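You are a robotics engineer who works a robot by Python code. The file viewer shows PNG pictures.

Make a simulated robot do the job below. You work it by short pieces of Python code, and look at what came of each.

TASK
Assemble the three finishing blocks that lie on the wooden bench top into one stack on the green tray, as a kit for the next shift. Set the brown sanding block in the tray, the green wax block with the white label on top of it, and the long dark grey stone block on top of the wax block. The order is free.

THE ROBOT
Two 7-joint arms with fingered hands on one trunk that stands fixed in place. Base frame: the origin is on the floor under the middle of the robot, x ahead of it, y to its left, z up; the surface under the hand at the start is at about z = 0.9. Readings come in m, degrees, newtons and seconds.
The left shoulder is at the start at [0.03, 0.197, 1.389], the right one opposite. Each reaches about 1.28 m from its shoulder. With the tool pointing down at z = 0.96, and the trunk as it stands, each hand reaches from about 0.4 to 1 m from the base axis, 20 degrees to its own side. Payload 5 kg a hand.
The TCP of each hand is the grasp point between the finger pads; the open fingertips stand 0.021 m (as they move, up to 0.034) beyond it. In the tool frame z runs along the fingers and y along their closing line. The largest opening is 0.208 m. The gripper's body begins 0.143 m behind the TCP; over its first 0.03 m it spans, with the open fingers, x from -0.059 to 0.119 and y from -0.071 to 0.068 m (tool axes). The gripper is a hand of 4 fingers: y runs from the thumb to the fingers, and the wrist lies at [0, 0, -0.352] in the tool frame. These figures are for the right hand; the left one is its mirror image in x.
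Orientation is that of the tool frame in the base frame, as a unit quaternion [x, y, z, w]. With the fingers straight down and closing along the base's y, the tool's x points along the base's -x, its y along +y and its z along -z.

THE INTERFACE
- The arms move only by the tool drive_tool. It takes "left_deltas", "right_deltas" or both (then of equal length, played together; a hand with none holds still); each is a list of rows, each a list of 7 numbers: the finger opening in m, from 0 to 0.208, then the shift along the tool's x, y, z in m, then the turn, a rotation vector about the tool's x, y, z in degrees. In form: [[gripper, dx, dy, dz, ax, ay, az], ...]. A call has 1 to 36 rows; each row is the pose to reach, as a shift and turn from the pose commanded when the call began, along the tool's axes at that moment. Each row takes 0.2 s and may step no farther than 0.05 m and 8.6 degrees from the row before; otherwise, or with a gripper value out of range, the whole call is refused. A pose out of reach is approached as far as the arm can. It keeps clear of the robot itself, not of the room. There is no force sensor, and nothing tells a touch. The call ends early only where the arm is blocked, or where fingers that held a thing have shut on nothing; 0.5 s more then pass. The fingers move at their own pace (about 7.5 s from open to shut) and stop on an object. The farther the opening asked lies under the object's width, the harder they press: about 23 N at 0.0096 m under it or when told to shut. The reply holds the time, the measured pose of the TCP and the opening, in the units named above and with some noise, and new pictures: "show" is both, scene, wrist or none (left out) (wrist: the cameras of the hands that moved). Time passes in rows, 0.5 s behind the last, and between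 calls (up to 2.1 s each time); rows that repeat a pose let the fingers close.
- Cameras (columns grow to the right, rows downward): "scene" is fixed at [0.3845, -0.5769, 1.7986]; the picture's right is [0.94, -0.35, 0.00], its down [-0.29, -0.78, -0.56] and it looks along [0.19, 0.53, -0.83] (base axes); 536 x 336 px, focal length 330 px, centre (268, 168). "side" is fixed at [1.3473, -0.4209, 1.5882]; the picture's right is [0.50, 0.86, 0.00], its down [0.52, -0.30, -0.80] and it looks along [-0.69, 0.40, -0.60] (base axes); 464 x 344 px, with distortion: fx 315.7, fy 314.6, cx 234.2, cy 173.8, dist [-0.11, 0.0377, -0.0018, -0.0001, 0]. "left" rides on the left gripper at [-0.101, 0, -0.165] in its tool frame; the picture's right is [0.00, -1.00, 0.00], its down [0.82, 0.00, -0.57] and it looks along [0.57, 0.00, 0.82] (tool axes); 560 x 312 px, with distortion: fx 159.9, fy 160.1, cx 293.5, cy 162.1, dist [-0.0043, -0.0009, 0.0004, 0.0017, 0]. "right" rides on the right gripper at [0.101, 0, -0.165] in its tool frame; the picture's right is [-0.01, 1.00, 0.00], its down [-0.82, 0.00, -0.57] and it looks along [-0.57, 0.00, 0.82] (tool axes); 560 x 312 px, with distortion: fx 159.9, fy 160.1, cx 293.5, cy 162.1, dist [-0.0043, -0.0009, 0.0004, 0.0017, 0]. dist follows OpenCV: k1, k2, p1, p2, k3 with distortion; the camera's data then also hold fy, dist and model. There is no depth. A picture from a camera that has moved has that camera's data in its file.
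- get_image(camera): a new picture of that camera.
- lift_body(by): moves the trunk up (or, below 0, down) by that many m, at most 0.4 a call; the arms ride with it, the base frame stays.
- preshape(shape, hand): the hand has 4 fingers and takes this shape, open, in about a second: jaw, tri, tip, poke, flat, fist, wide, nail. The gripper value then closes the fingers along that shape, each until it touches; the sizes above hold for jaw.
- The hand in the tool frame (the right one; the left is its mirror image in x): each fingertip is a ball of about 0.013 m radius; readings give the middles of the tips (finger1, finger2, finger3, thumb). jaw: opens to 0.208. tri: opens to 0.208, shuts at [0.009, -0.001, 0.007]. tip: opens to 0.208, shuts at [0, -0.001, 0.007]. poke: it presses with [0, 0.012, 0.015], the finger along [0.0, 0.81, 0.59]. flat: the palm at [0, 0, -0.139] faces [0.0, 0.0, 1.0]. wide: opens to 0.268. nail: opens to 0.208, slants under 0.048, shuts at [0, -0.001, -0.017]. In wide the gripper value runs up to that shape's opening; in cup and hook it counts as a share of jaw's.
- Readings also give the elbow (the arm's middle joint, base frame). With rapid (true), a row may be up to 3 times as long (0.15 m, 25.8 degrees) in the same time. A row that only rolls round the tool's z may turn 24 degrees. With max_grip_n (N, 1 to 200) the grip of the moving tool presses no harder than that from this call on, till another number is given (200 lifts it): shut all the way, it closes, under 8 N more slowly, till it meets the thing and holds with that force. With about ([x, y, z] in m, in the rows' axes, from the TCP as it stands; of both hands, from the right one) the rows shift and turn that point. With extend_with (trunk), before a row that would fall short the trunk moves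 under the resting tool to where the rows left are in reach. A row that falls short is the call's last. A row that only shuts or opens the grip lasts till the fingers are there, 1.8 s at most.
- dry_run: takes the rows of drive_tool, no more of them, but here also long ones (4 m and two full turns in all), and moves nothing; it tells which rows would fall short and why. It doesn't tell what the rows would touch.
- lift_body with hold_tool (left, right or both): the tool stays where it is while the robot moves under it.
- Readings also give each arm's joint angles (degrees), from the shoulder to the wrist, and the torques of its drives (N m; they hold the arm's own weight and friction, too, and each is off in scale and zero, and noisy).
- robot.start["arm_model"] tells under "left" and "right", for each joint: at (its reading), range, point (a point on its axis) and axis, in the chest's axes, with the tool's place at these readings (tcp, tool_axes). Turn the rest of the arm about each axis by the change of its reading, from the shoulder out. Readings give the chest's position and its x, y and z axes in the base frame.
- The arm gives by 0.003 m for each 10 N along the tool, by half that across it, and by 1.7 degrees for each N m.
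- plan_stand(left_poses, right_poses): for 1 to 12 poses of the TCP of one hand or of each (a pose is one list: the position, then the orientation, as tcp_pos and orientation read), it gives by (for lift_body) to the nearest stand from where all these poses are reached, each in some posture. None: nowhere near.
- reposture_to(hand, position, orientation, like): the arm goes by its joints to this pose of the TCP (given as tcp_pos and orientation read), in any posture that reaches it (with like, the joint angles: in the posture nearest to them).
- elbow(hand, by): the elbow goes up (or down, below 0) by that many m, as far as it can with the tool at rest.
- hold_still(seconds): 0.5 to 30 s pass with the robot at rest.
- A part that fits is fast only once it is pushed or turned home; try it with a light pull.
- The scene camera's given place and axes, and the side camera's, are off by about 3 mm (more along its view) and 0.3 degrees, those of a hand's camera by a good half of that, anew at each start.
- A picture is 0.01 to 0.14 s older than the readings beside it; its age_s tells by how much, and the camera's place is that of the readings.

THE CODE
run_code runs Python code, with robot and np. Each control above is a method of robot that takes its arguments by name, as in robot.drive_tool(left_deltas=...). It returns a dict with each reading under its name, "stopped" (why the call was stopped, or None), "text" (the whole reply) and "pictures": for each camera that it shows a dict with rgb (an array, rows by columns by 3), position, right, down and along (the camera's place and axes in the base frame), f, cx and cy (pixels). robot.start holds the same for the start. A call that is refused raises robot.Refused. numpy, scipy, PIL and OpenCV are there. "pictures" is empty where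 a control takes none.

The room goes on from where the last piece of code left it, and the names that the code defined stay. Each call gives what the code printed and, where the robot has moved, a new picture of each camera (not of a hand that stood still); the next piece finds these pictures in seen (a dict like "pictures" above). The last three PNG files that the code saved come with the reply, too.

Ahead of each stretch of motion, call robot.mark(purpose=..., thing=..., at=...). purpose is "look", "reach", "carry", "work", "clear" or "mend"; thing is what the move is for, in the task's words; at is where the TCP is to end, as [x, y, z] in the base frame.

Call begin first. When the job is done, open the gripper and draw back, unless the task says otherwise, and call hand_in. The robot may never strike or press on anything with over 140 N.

Request:
begin()

```text
The code runs in /workdir/runs/start0.
t: 0.0
left_tcp_pos: [0.7165, 0.2297, 1.1965]
left_orientation: [0.0, 1.0, -0.001, 0.0]
left_width: 0.2075
left_shape: jaw
left_fingertips: [[-0.0366, 0.1169, 0.0073], [0.0002, 0.1172, 0.0078], [0.0373, 0.1172, 0.009], [0.0003, -0.12, 0.0061]]
left_joint angles: [-11.0, 32.9, -12.5, 92.1, -16.0, 56.6, 99.3]
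left_joint torques: [-11.13, -31.9, 8.15, -14.5, -0.3, -0.07, -0.29]
left_elbow: [0.3216, 0.2825, 1.7626]
right_tcp_pos: [0.7281, -0.3027, 1.1836]
right_orientation: [0.0, 1.0, 0.0, -0.001]
right_width: 0.2079
right_shape: jaw
right_fingertips: [[0.0366, 0.116, 0.0089], [0.0005, 0.116, 0.0094], [-0.0361, 0.1166, 0.0089], [-0.0006, -0.1189, 0.0059]]
right_joint angles: [-0.9, 33.2, -6.9, 89.1, -19.3, 57.4, -84.4]
right_joint torques: [-13.34, -48.27, 8.15, -19.17, 0.26, 0.11, 0.07]
right_elbow: [0.3311, -0.3277, 1.7404]
trunk travel left (down, up): [-0.241, 0.249]
chest position: [0.0057, 0.0, 1.3878]
chest axes: [[1.0, -0.0002, -0.0043], [0.0002, 1.0, 0.0002], [0.0043, -0.0002, 1.0]]
at 0 s; pictures: scene, right, left, side
```

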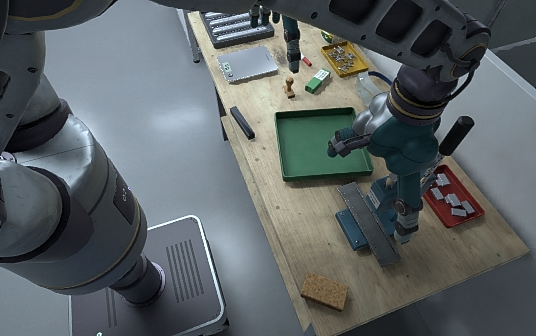

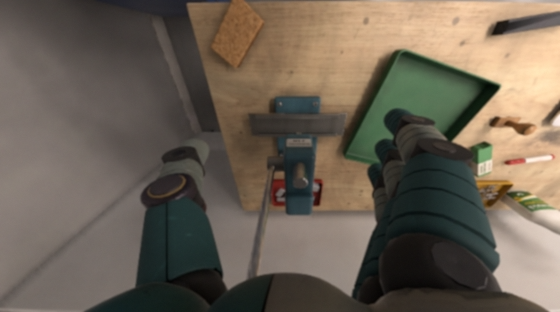

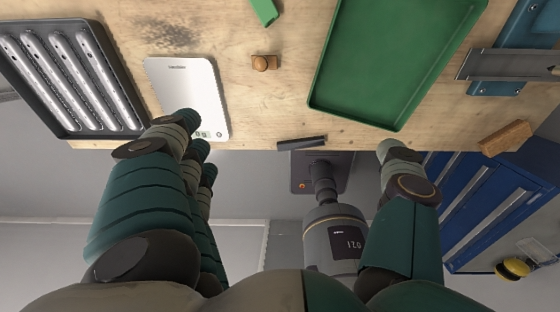

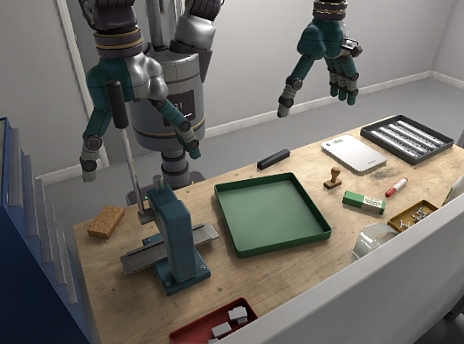

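```python
from PIL import Image
import cv2, pickle
S=robot.start
print(S.keys())
print(S['arm_model'])
P0=S['pictures']
for k,p in P0.items():
    print(k,{a:b for a,b in p.items() if a!='rgb'})
def up(p,name,box=None,s=3):
    im=Image.fromarray(np.asarray(p['rgb'] if isinstance(p,dict) else p).astype(np.uint8))
    if box: im=im.crop(box)
    im=im.resize((im.width*s,im.height*s),Image.BICUBIC); im.save(name)
up(P0['scene'],'scene.png');up(P0['side'],'side.png');up(P0['left'],'left.png');up(P0['right'],'right.png')
```

```text
dict_keys(['stopped', 'text', 't', 'left_tcp_pos', 'left_orientation', 'left_width', 'left_shape', 'left_fingertips', 'left_joint angles', 'left_joint torques', 'left_elbow', 'right_tcp_pos', 'right_orientation', 'right_width', 'right_shape', 'right_fingertips', 'right_joint angles', 'right_joint torques', 'right_elbow', 'trunk travel left (down, up)', 'chest position', 'chest axes', 'pictures', 'arm_model'])
{'left': {'at': [-11.02, 32.9, -12.54, 92.11, -15.97, 56.61, 99.34], 'range': [[-129.0, 129.0], [-84.0, 118.0], [-147.0, 147.0], [2.0, 147.0], [-164.0, 164.0], [-115.0, 115.0], [-172.0, 172.0]], 'point': [[0.0247, 0.1361, -0.1654], [0.024, 0.1971, 0.0018], [0.1, 0.2245, 0.1204], [0.3139, 0.2827, 0.3751], [0.455, 0.2715, 0.333], [0.7037, 0.2307, 0.1697], [0.7043, 0.2307, 0.0997]], 'axis': [[-0.0041, 0.3431, 0.9393], [0.1926, 0.922, -0.3359], [-0.5296, -0.1905, -0.8266], [0.0087, 0.9732, -0.2299], [-0.8281, 0.1359, 0.5438], [0.1626, 0.9867, 0.0011], [-0.0078, 0.0002, 1.0]], 'slides': [False, False, False, False, False, False, False], 'tcp': [0.7065, 0.2307, -0.1824], 'tool_axes': [[-1.0, 0.0003, -0.0078], [0.0003, 1.0, -0.0002], [0.0078, -0.0002, -1.0]]}, 'right': {'at': [-0.91, 33.22, -6.88, 89.12, -19.32, 57.44, -84.4], 'range': [[-129.0, 129.0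], [-84.0, 118.0], [-147.0, 147.0], [2.0, 147.0], [-164.0, 164.0], [-115.0, 115.0], [-172.0, 172.0]], 'point': [[0.0247, -0.1356, -0.1654], [0.024, -0.1966, 0.0019], [0.1021, -0.2366, 0.1154], [0.3204, -0.3261, 0.357], [0.4624, -0.3266, 0.3163], [0.7155, -0.302, 0.1566], [0.7161, -0.302, 0.0866]], 'axis': [[0.0041, 0.3427, -0.9394], [-0.0173, 0.9393, 0.3426], [0.5444, -0.2786, 0.7913], [0.0832, 0.9565, 0.2795], [0.843, 0.082, -0.5317], [-0.0973, 0.9953, -0.0009], [0.0078, -0.0001, -1.0]], 'slides': [False, False, False, False, False, False, False], 'tcp': [0.7183, -0.302, -0.1955], 'tool_axes': [[-1.0, 0.0002, -0.0078], [0.0002, 1.0, -0.0001], [0.0078, -0.0001, -1.0]]}}
scene {'position': array([ 0.3845, -0.5769,  1.7986]), 'right': array([ 0.9382, -0.346 ,  0.    ]), 'down': array([-0.2859, -0.7752, -0.5633]), 'along': array([ 0.1949,  0.5285, -0.8263]), 'f': 330.3, 'cx': 268.0, 'cy': 168.0, 'age_s': 0.126}
right {'position': array([ 0.6273, -0.3034,  1.3491]), 'right': array([ 7.2e-03,  1.0e+00, -9.0e-04]), 'down': array([ 0.8211, -0.0053,  0.5708]), 'along': array([ 0.5708, -0.0049, -0.8211]), 'f': 159.9, 'cx': 293.5, 'cy': 162.1, 'fy': 160.1, 'dist': array([-0.0043, -0.0009,  0.0004,  0.0017,  0.    ]), 'model': 'radial', 'age_s': 0.038}
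left {'position': array([0.8195, 0.2291, 1.362 ]), 'right': array([ 4.7e-03, -1.0e+00,  6.0e-04]), 'down': array([-0.8207, -0.0036,  0.5713]), 'along': array([-0.5713, -0.0032, -0.8207]), 'f': 159.9, 'cx': 293.5, 'cy': 162.1, 'fy': 160.1, 'dist': array([-0.0043, -0.0009,  0.0004,  0.0017,  0.    ]), 'model': 'radial', 'age_s': 0.02}
side {'position': array([ 1.3473, -0.4209,  1.5882]), 'right': array([0.5032, 0.8642, 0.    ]), 'down': array([ 0.5224, -0.3042, -0.7966]), 'along': array([-0.6884,  0.4008, -0.6045]), 'f': 315.7, 'cx': 234.2, 'cy': 173.8, 'fy': 314.6, 'dist': array([-1.10e-01,  3.77e-02, -1.80e-03, -1.00e-04,  0.00e+00]), 'model': 'radial', 'age_s': 0.088}
at 0 s; pictures: side.png, left.png, right.png
```

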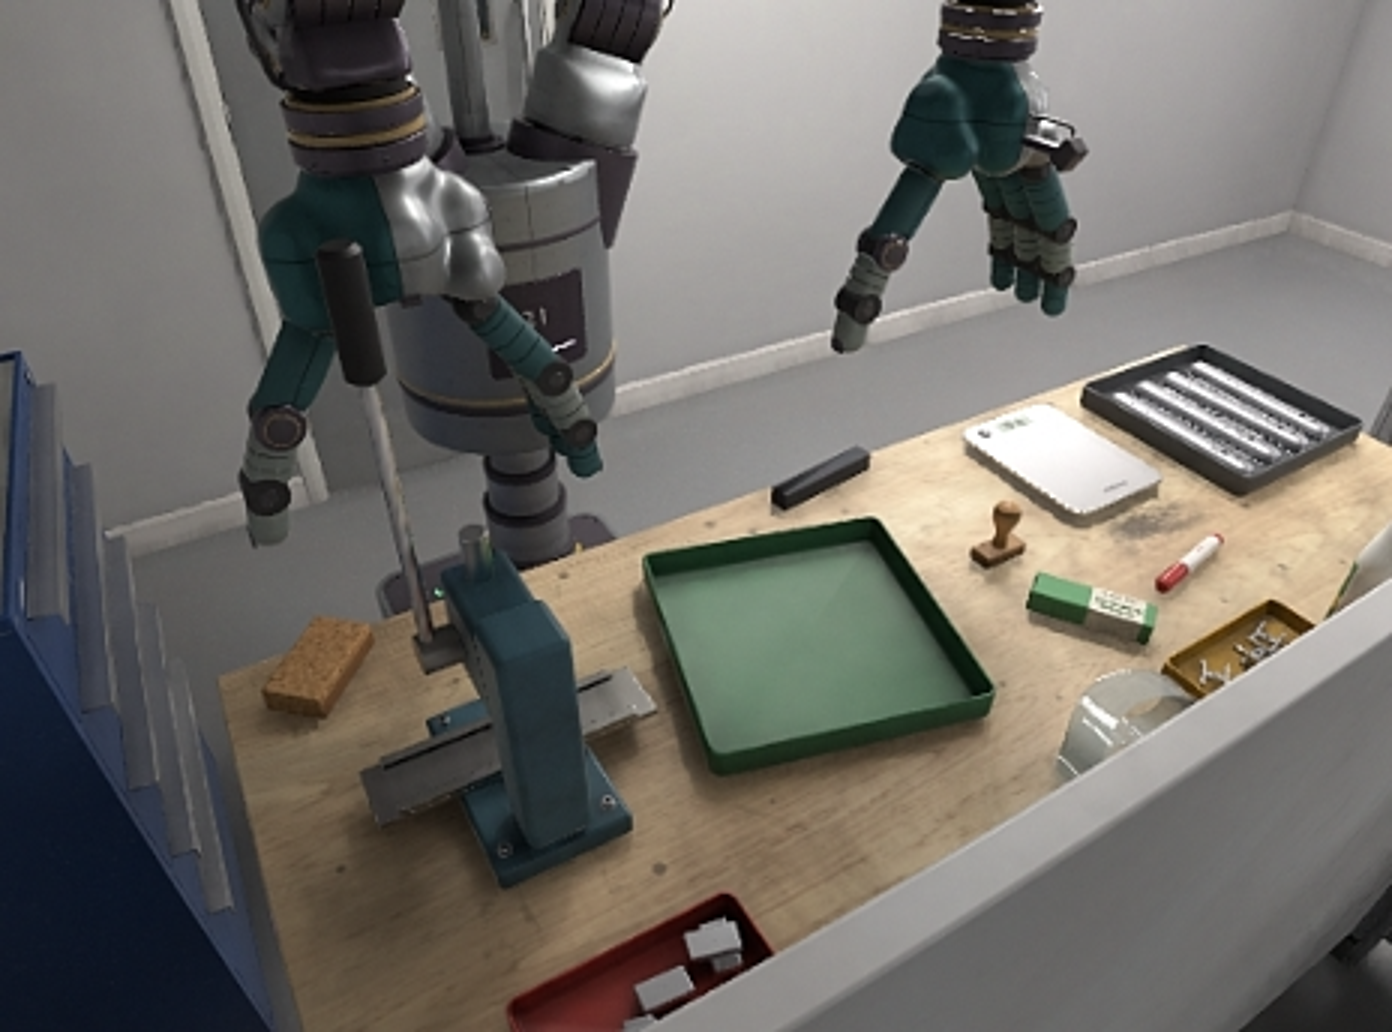

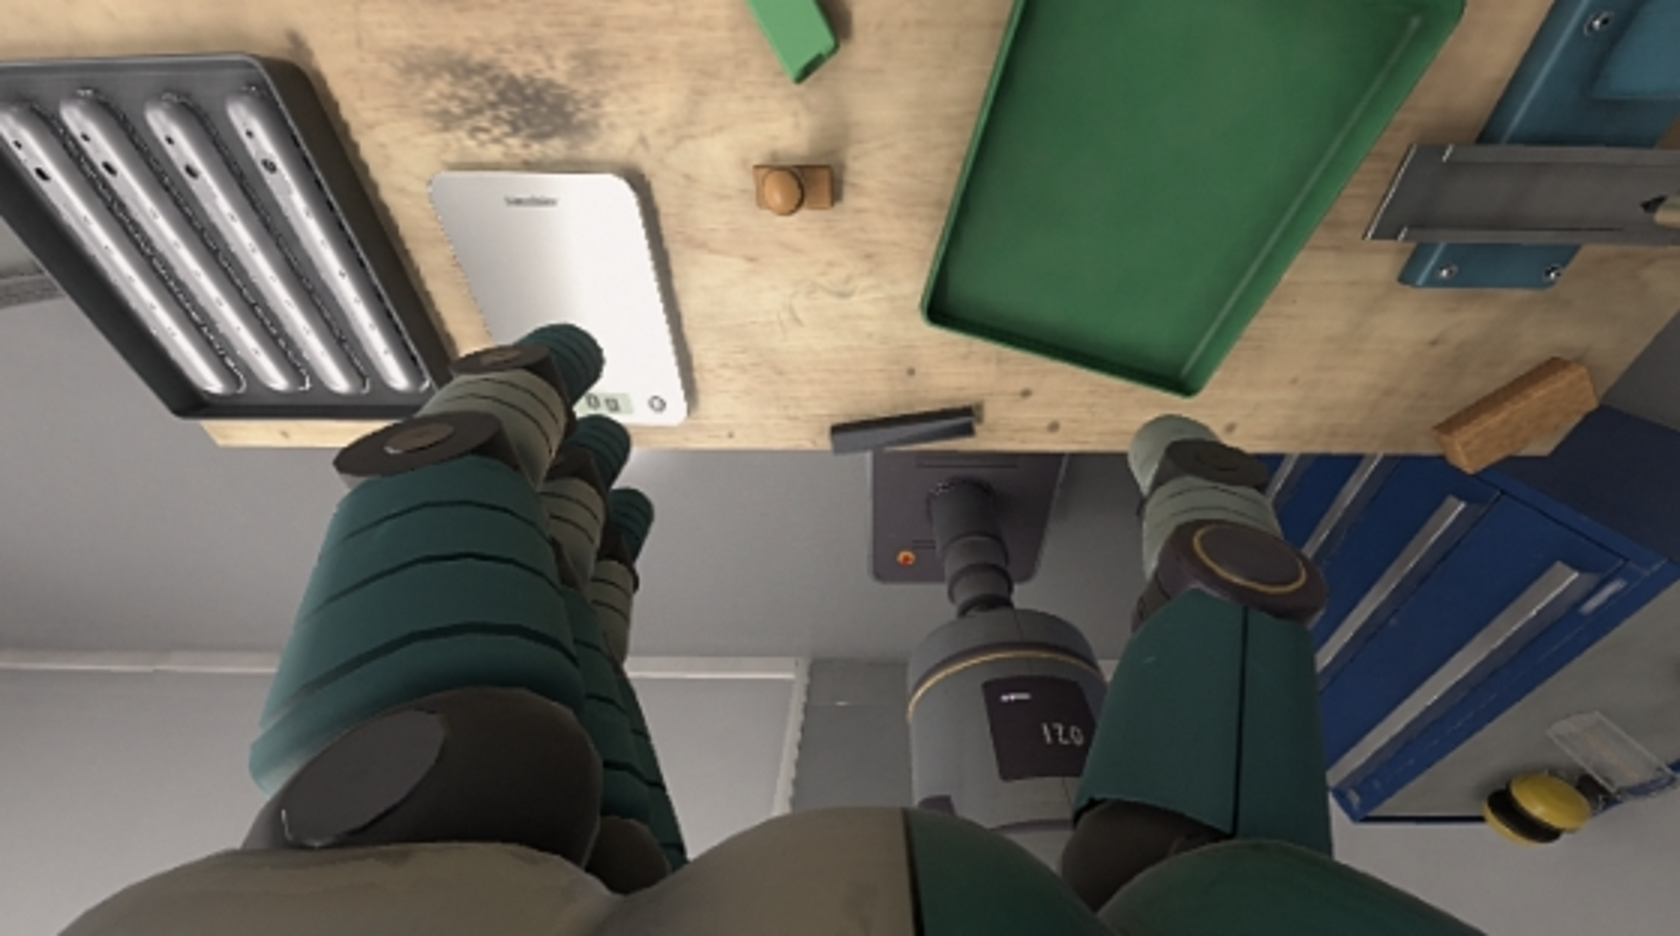

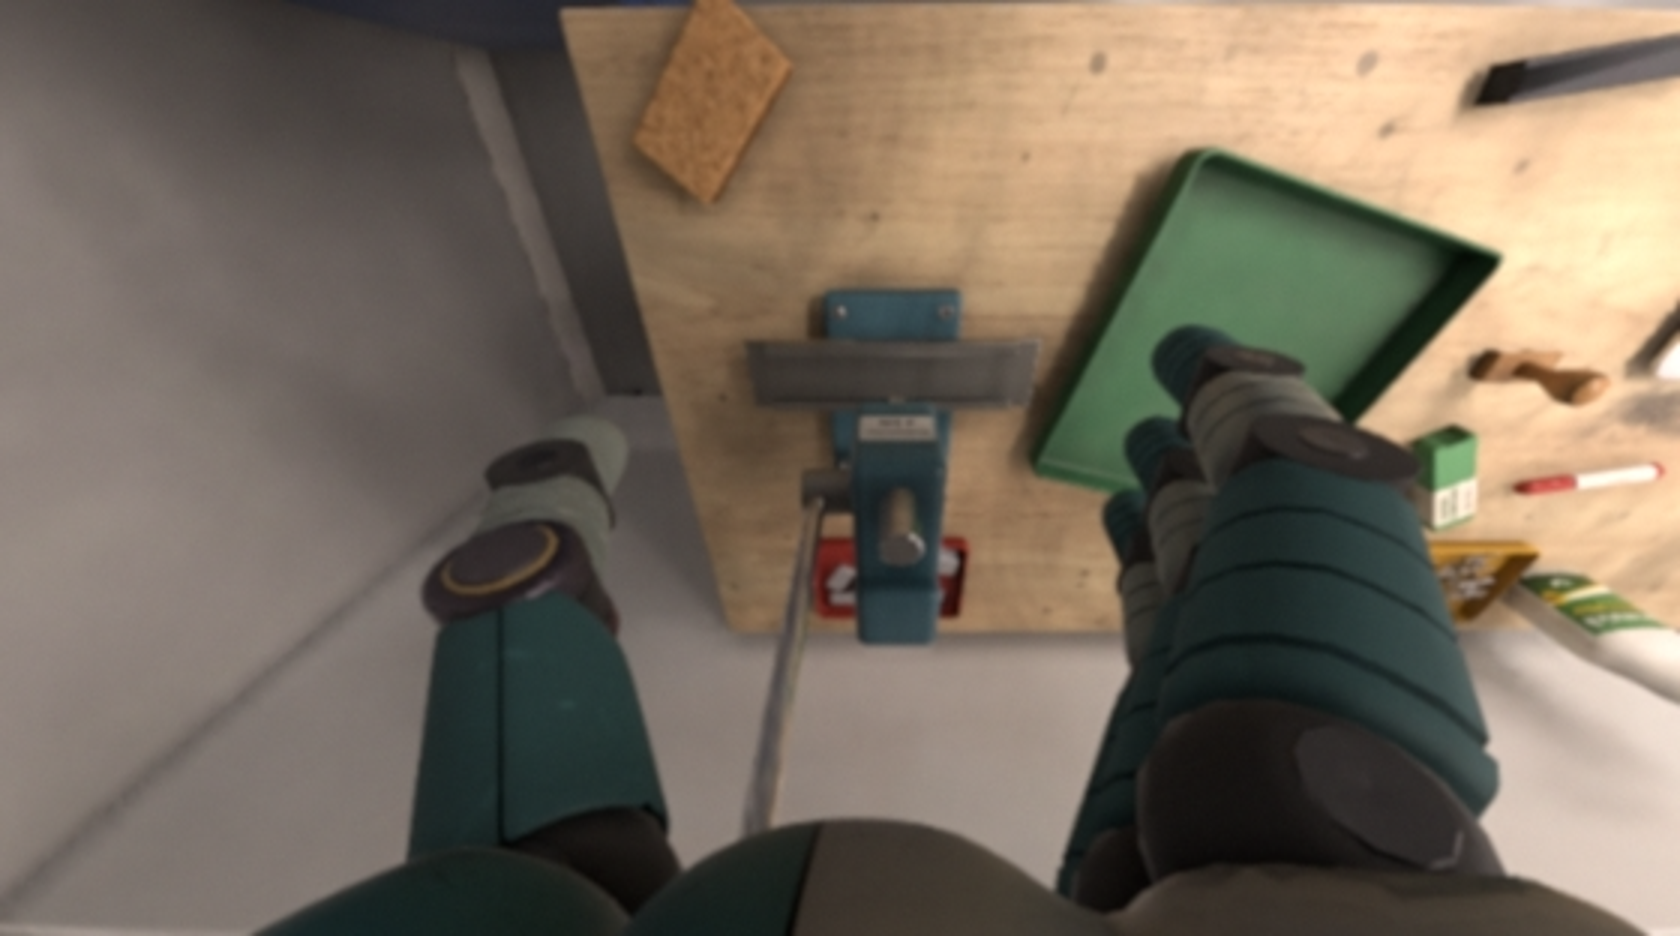

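```python
def avg(cam,n=6):
    ps=[]
    for i in range(n):
        r=robot.get_image(camera=cam)
        ps.append(r['pictures'][cam])
    p=dict(ps[-1]); p['rgb']=np.mean([np.asarray(q['rgb'],float) for q in ps],0)
    for k in ['position','right','down','along']:
        p[k]=np.mean([q[k] for q in ps],0)
    return p
A={c:avg(c) for c in ['scene','side','left','right']}
def K(p): return np.array([[p['f'],0,p['cx']],[0,p.get('fy',p['f']),p['cy']],[0,0,1.]])
def Rm(p): return np.array([p['right'],p['down'],p['along']])
def D(p): return np.array(p.get('dist',np.zeros(5)),float)
def proj(p,X):
    X=np.atleast_2d(np.array(X,float)); Xc=(X-p['position'])@Rm(p).T
    uv,_=cv2.projectPoints(Xc,np.zeros(3),np.zeros(3),K(p),D(p)); return uv[:,0]
def ray(p,uv):
    n=cv2.undistortPoints(np.array([[uv]],float),K(p),D(p))[0,0]
    d=Rm(p).T@np.array([n[0],n[1],1]); return d/np.linalg.norm(d)
def onz(p,uv,z):
    d=ray(p,uv); return p['position']+d*(z-p['position'][2])/d[2]
def tri(obs):
    M=np.zeros((3,3));b=np.zeros(3)
    for p,uv in obs:
        d=ray(p,uv);Q=np.eye(3)-np.outer(d,d);M+=Q;b+=Q@p['position']
    X=np.linalg.solve(M,b)
    return X,[np.round(proj(p,X)[0]-uv,1) for p,uv in obs]
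from PIL import ImageDraw
def crop(p,c,h=30,s=10,gam=1,lines=None):
    x0,y0=int(c[0]-h),int(c[1]-h)
    a=(np.clip(np.asarray(p['rgb'],float)/255,0,1)**gam*255).astype(np.uint8)
    im=Image.fromarray(a).crop((x0,y0,x0+2*h,y0+2*h)).resize((2*h*s,2*h*s),Image.BICUBIC)
    d=ImageDraw.Draw(im)
    for x in range((x0//10+1)*10,x0+2*h,10):
        X=(x-x0+.5)*s; d.line([X,0,X,8],fill='yellow'); d.text((X+2,8),str(x),fill='yellow')
        for y in range((y0//10+1)*10,y0+2*h,10):
            Y=(y-y0+.5)*s; d.ellipse([X-1,Y-1,X+1,Y+1],fill='cyan')
    for y in range((y0//10+1)*10,y0+2*h,10):
        Y=(y-y0+.5)*s; d.line([0,Y,8,Y],fill='yellow'); d.text((10,Y-4),str(y),fill='yellow')
    if lines is not None:
        for a_,b_ in lines:
            uv=(proj(p,[a_,b_])-[x0,y0]+.5)*s
            d.line([tuple(uv[0]),tuple(uv[1])],fill='red')
    return im
def mosaic(ims,name,nc=2):
    w=max(i.width for i in ims);h=max(i.height for i in ims)
    nr=(len(ims)+nc-1)//nc
    M=Image.new('RGB',(w*nc,h*nr))
    for i,im in enumerate(ims): M.paste(im,((i%nc)*w,(i//nc)*h))
    M.save(name)
mosaic([crop(A['scene'],(325,292),35),crop(A['side'],(106,222),35),crop(A['left'],(505,138),35),crop(A['right'],(238,35),35)],'brown.png')
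mosaic([crop(A['scene'],(318,81),25,14),crop(A['side'],(364,203),25,14),crop(A['left'],(264,22),25,14),crop(A['right'],(482,158),25,14)],'wax.png')
mosaic([crop(A['scene'],(242,122),35,gam=.6),crop(A['side'],(273,159),35,gam=.6),crop(A['left'],(301,142),35,gam=.6),crop(A['right'],(525,35),35,gam=.6)],'stone.png')
up(A['scene'],'/tmp/scene_up.jpg')
```

```text
at 0 s; pictures: brown.png, wax.png, stone.png
```

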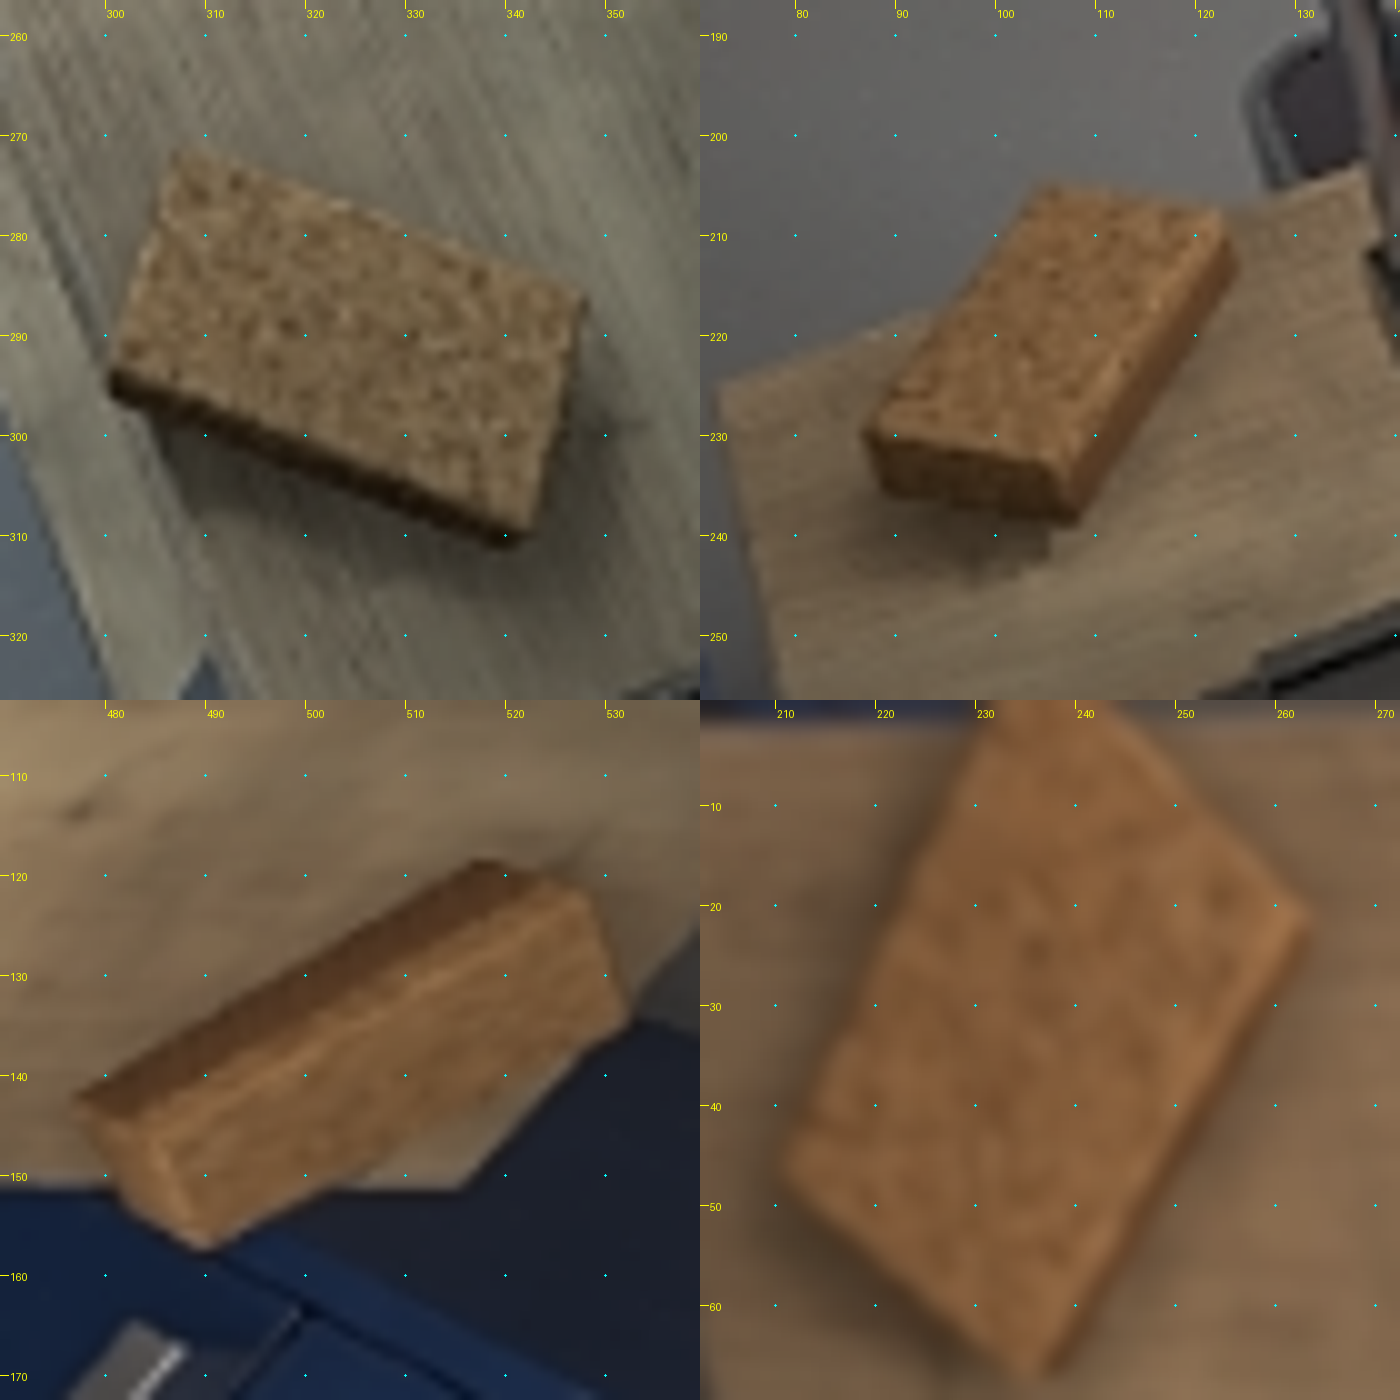

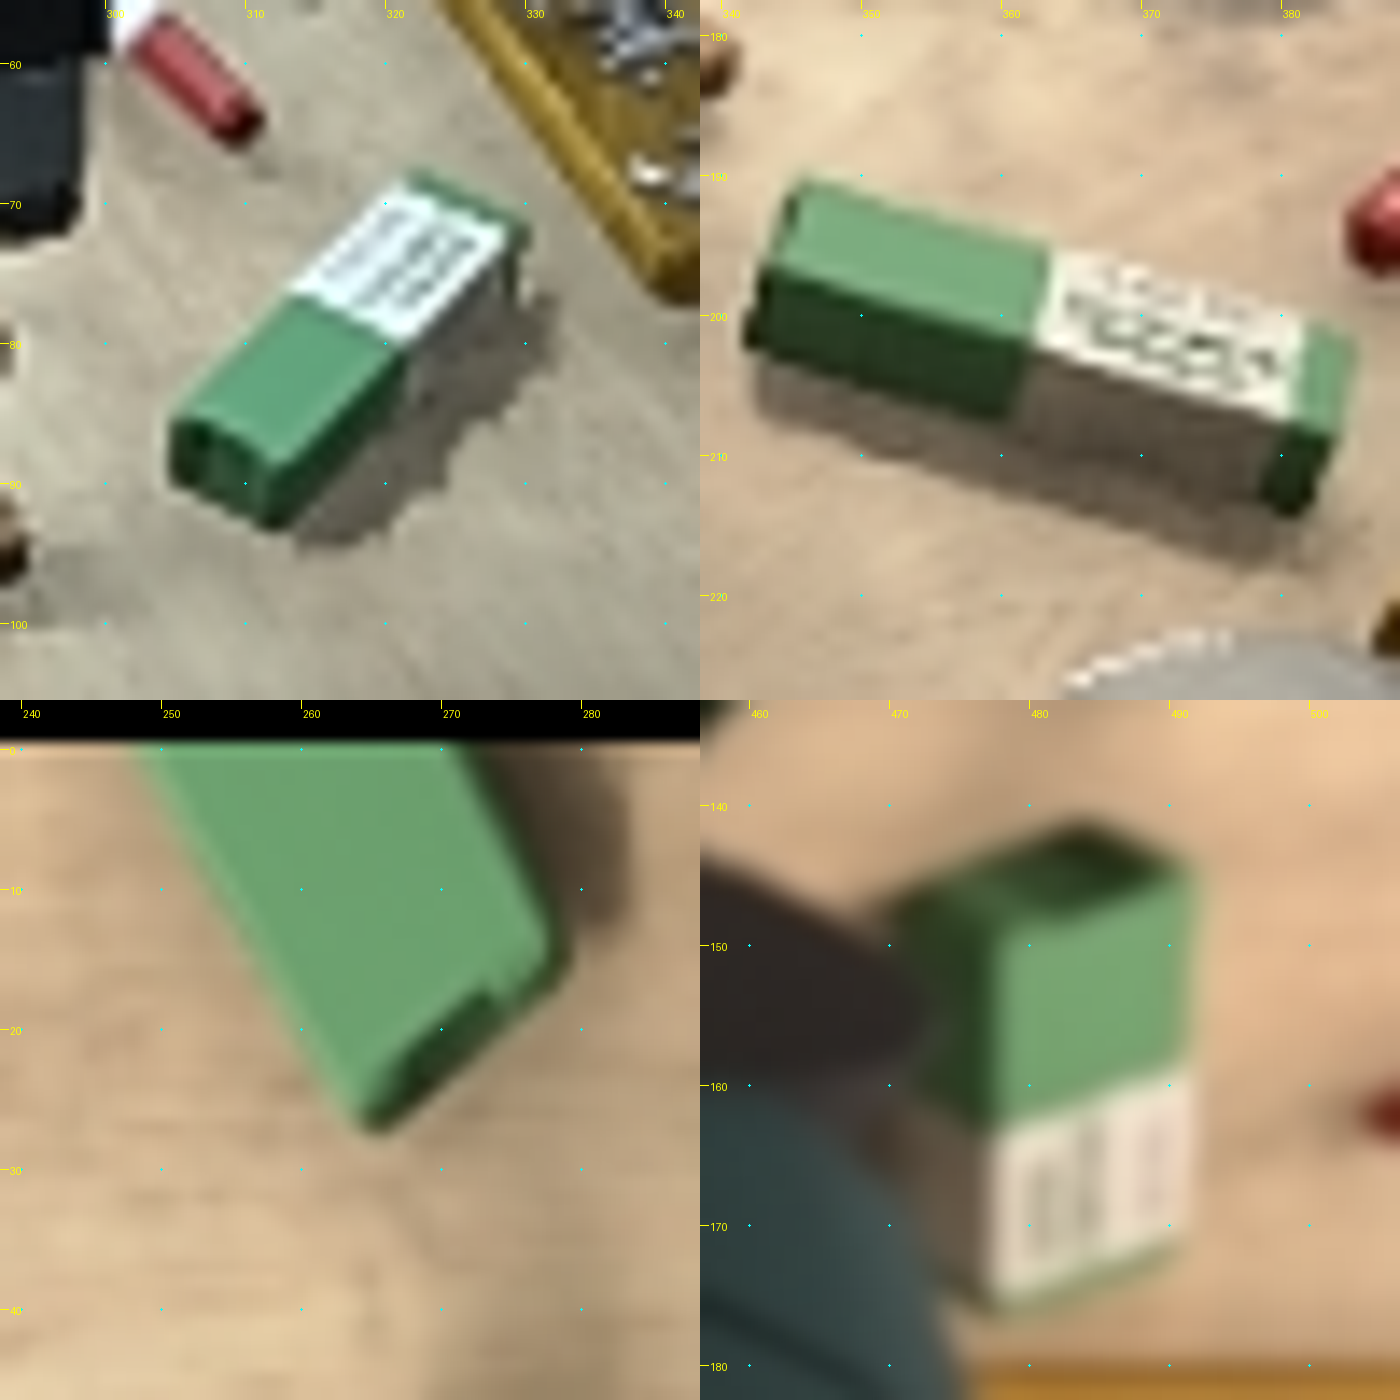

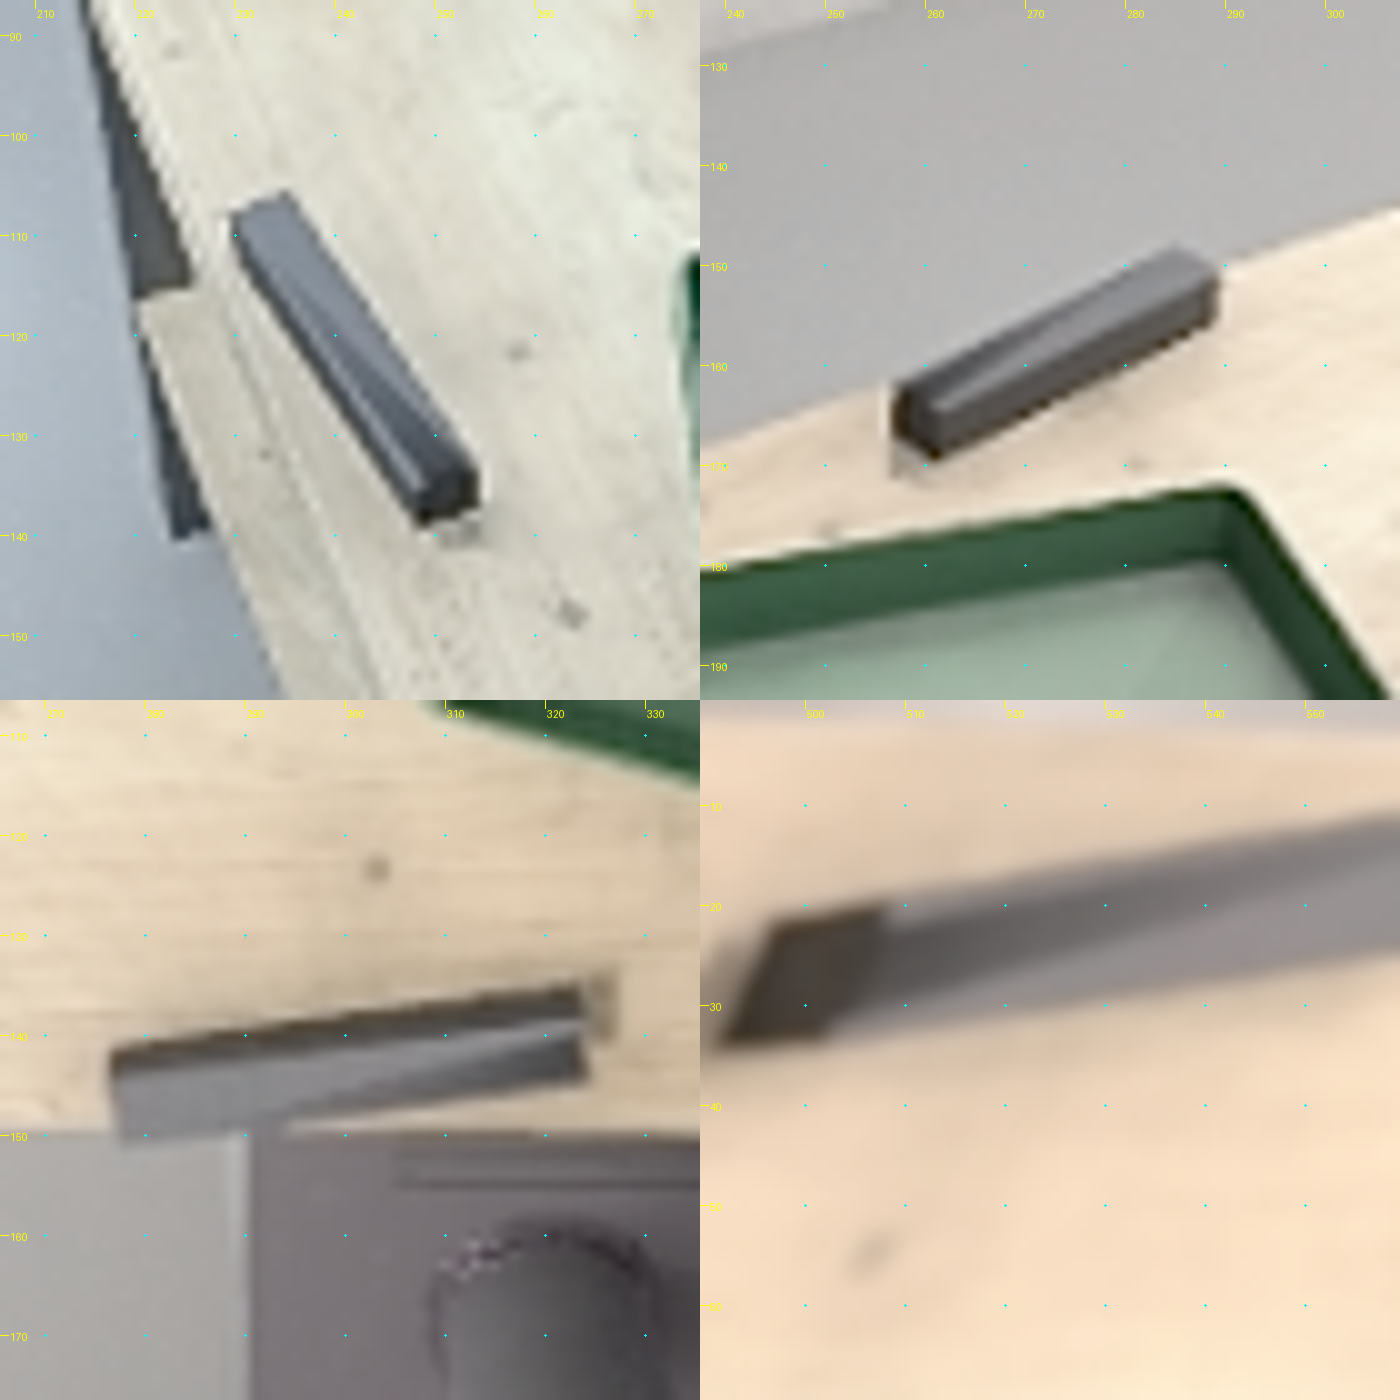

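View /workdir/runs/start0/scene.png

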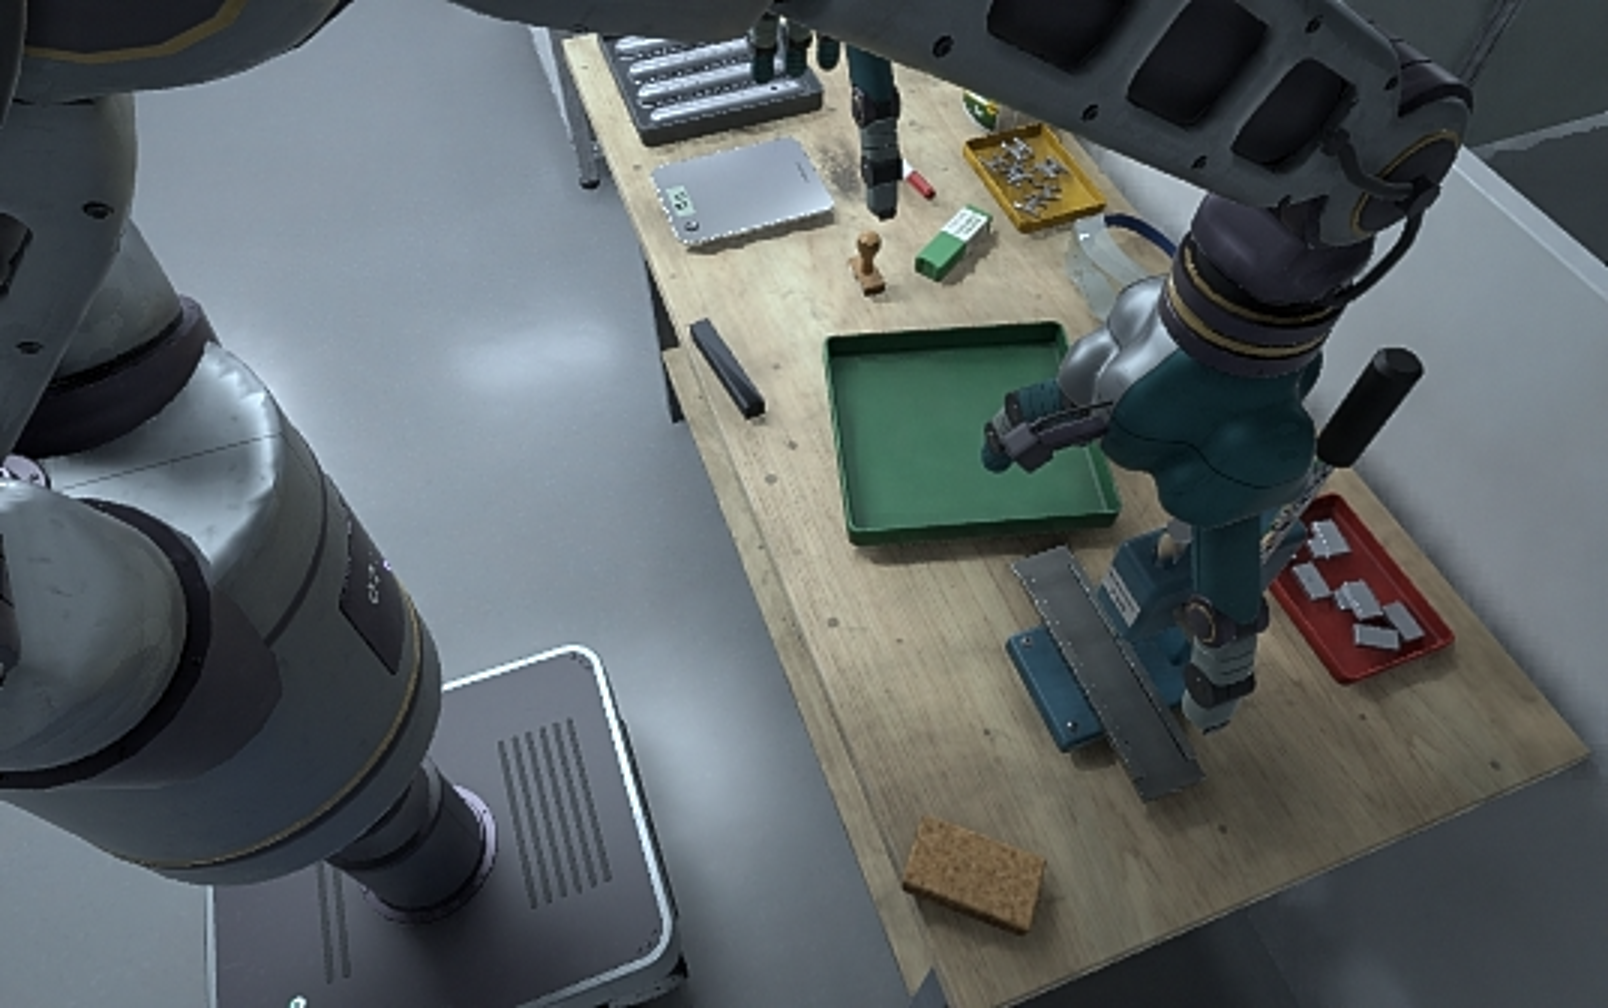

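```python
obs={
'B1':dict(scene=(307,271.3),side=(122.5,207.5),left=(484,145),right=(263,20.5)),
'B2':dict(scene=(300.3,293),side=(104.5,204.7),left=(490,157.5)),
'B3':dict(scene=(343,309.5),side=(86.7,229.3),left=(532.5,134.5),right=(210,46.5)),
'B4':dict(scene=(348,286),side=(106.7,233),left=(528,121),right=(235.5,68)),
'B4b':dict(side=(108.5,239),left=(517.5,118)),
'B1b':dict(side=(124.5,213),left=(476.5,142.5)),
'W1':dict(scene=(304.5,85),side=(345.3,190),left=(263.5,27),right=(492,144.5)),
'W2':dict(scene=(312,88.7),side=(342.5,196.3),left=(278,15),right=(477.5,149)),
'W3':dict(scene=(330.5,71.5),side=(384,208),right=(477.5,176.8)),
'W4':dict(scene=(322.5,67.3),side=(385.5,201.5),right=(491,172.5)),
'W2b':dict(scene=(312,93.7),side=(341.3,202),right=(469.5,147.5)),
'S1':dict(scene=(229.3,107.7),side=(285.3,148),left=(277.7,151.3)),
'S2':dict(scene=(235.3,105.3),side=(289.5,151),left=(276.3,144.5)),
'S3':dict(scene=(254.5,133),side=(261,164.3),left=(324,138),right=(502.5,33.5)),
'S4':dict(scene=(248.3,135.7),side=(256.7,162),left=(324.5,144.7),right=(508.5,19.7)),
'S3b':dict(side=(261,169.7),left=(323.5,134.7),right=(491,34.5),scene=(254.5,137)),
'S4b':dict(right=(496.5,21.5),scene=(248.5,139.3),side=(256.7,166)),
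'k1':dict(scene=(258.2,121.7),side=(281,169.7),left=(303,123.3),right=(506.7,54.8)),
'k2':dict(scene=(263.6,147.8),side=(250.5,176.5),left=(341.5,130.7),right=(462,43)),
'k3':dict(scene=(256.5,159.2),side=(236.3,174.5),left=(350.5,142),right=(455.3,20.7)),
'levertop':dict(scene=(466,119),side=(113,82.5)),
'leverlow':dict(scene=(444.5,151),side=(121.5,127)),
'ram':dict(side=(157.5,178),right=(300.5,182)),
'stamp':dict(scene=(289,80.5),side=(335.5,170.5),left=(259.5,63),right=(528,128.5)),
}
for k,o in obs.items():
    X,e=tri([(A[c],uv) for c,uv in o.items()]); print(k,np.round(X,4),[tuple(x.tolist()) for x in e])
mosaic([crop(A['scene'],(324,145),58,6,gam=.7),crop(A['side'],(272,215),66,5,gam=.7),crop(A['left'],(360,100),58,6,gam=.7),crop(A['right'],(422,105),86,4,gam=.7)],'tray.png')
mosaic([crop(A['scene'],(335,70),58,7,gam=.9),crop(A['side'],(385,205),66,6,gam=.9)],'waxarea.png')
```

```text
B1 [ 0.5761 -0.3651  0.9265] [(1.4, 0.1), (0.8, 1.1), (-0.7, 2.2), (-0.1, 0.1)]
B2 [ 0.5356 -0.411   0.9296] [(1.1, 0.6), (0.8, 0.3), (-0.3, 1.1)]
B3 [ 0.6179 -0.4816  0.9304] [(0.5, 0.0), (0.3, 0.8), (-0.2, 1.4), (0.4, 0.4)]
B4 [ 0.6579 -0.435   0.9284] [(0.9, -0.3), (-0.3, 0.9), (-0.6, 1.5), (0.7, 0.1)]
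B4b [ 0.6599 -0.4338  0.9046] [(0.6, 0.8), (0.5, 0.9)]
B1b [ 0.5776 -0.3646  0.905 ] [(0.6, 0.9), (0.6, 1.0)]
W1 [0.8578 0.2905 0.9277] [(0.9, 0.5), (1.2, 0.1), (0.9, 1.9), (1.7, -0.6)]
W2 [0.8756 0.2598 0.9272] [(1.0, 1.0), (1.2, 0.2), (0.7, 2.7), (2.0, 0.1)]
W3 [0.9832 0.3251 0.9302] [(0.4, 0.4), (0.0, 0.3), (1.3, -0.0)]
W4 [0.9644 0.358  0.9296] [(0.5, 0.7), (0.4, -0.3), (1.1, -0.2)]
W2b [0.8773 0.2547 0.9073] [(1.3, 0.7), (0.4, -0.1), (2.0, -1.2)]
S1 [0.5512 0.2777 0.9247] [(0.6, 0.6), (0.9, 0.3), (0.1, 1.5)]
S2 [0.5754 0.2807 0.9243] [(0.7, 0.9), (1.2, 0.1), (0.2, 1.6)]
S3 [0.5979 0.133  0.9244] [(0.3, 0.5), (1.3, 0.9), (0.7, 1.8), (0.9, -0.2)]
S4 [0.575  0.1294 0.9234] [(0.6, 0.5), (1.3, 0.6), (0.5, 1.5), (0.6, -0.7)]
S3b [0.5984 0.1326 0.9017] [(1.0, 0.6), (0.2, 1.6), (1.1, -0.1), (0.7, 0.8)]
S4b [0.5743 0.126  0.9075] [(2.9, -1.8), (0.7, 0.7), (0.2, 0.3)]
k1 [0.6349 0.1976 0.9002] [(0.7, 0.6), (1.2, 0.7), (0.5, 1.7), (1.6, -0.6)]
k2 [0.6127 0.0779 0.9009] [(0.8, 0.6), (1.0, 0.7), (0.3, 1.4), (1.3, -0.7)]
k3 [0.574  0.0417 0.8995] [(0.7, 0.7), (0.9, 0.4), (0.2, 1.0), (1.0, -0.8)]
levertop [ 0.8138 -0.3431  1.3997] [(0.0, 0.2), (0.1, -0.1)]
leverlow [ 0.8142 -0.3456  1.3165] [(0.1, 0.3), (0.2, -0.2)]
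ram [ 0.7932 -0.2936  1.1643] [(-0.2, 0.1), (0.2, 0.1)]
stamp [0.7937 0.2999 0.9629] [(0.6, 0.2), (1.2, 0.2), (1.0, 2.5), (0.3, -0.0)]
at 0 s; pictures: tray.png, waxarea.png
```

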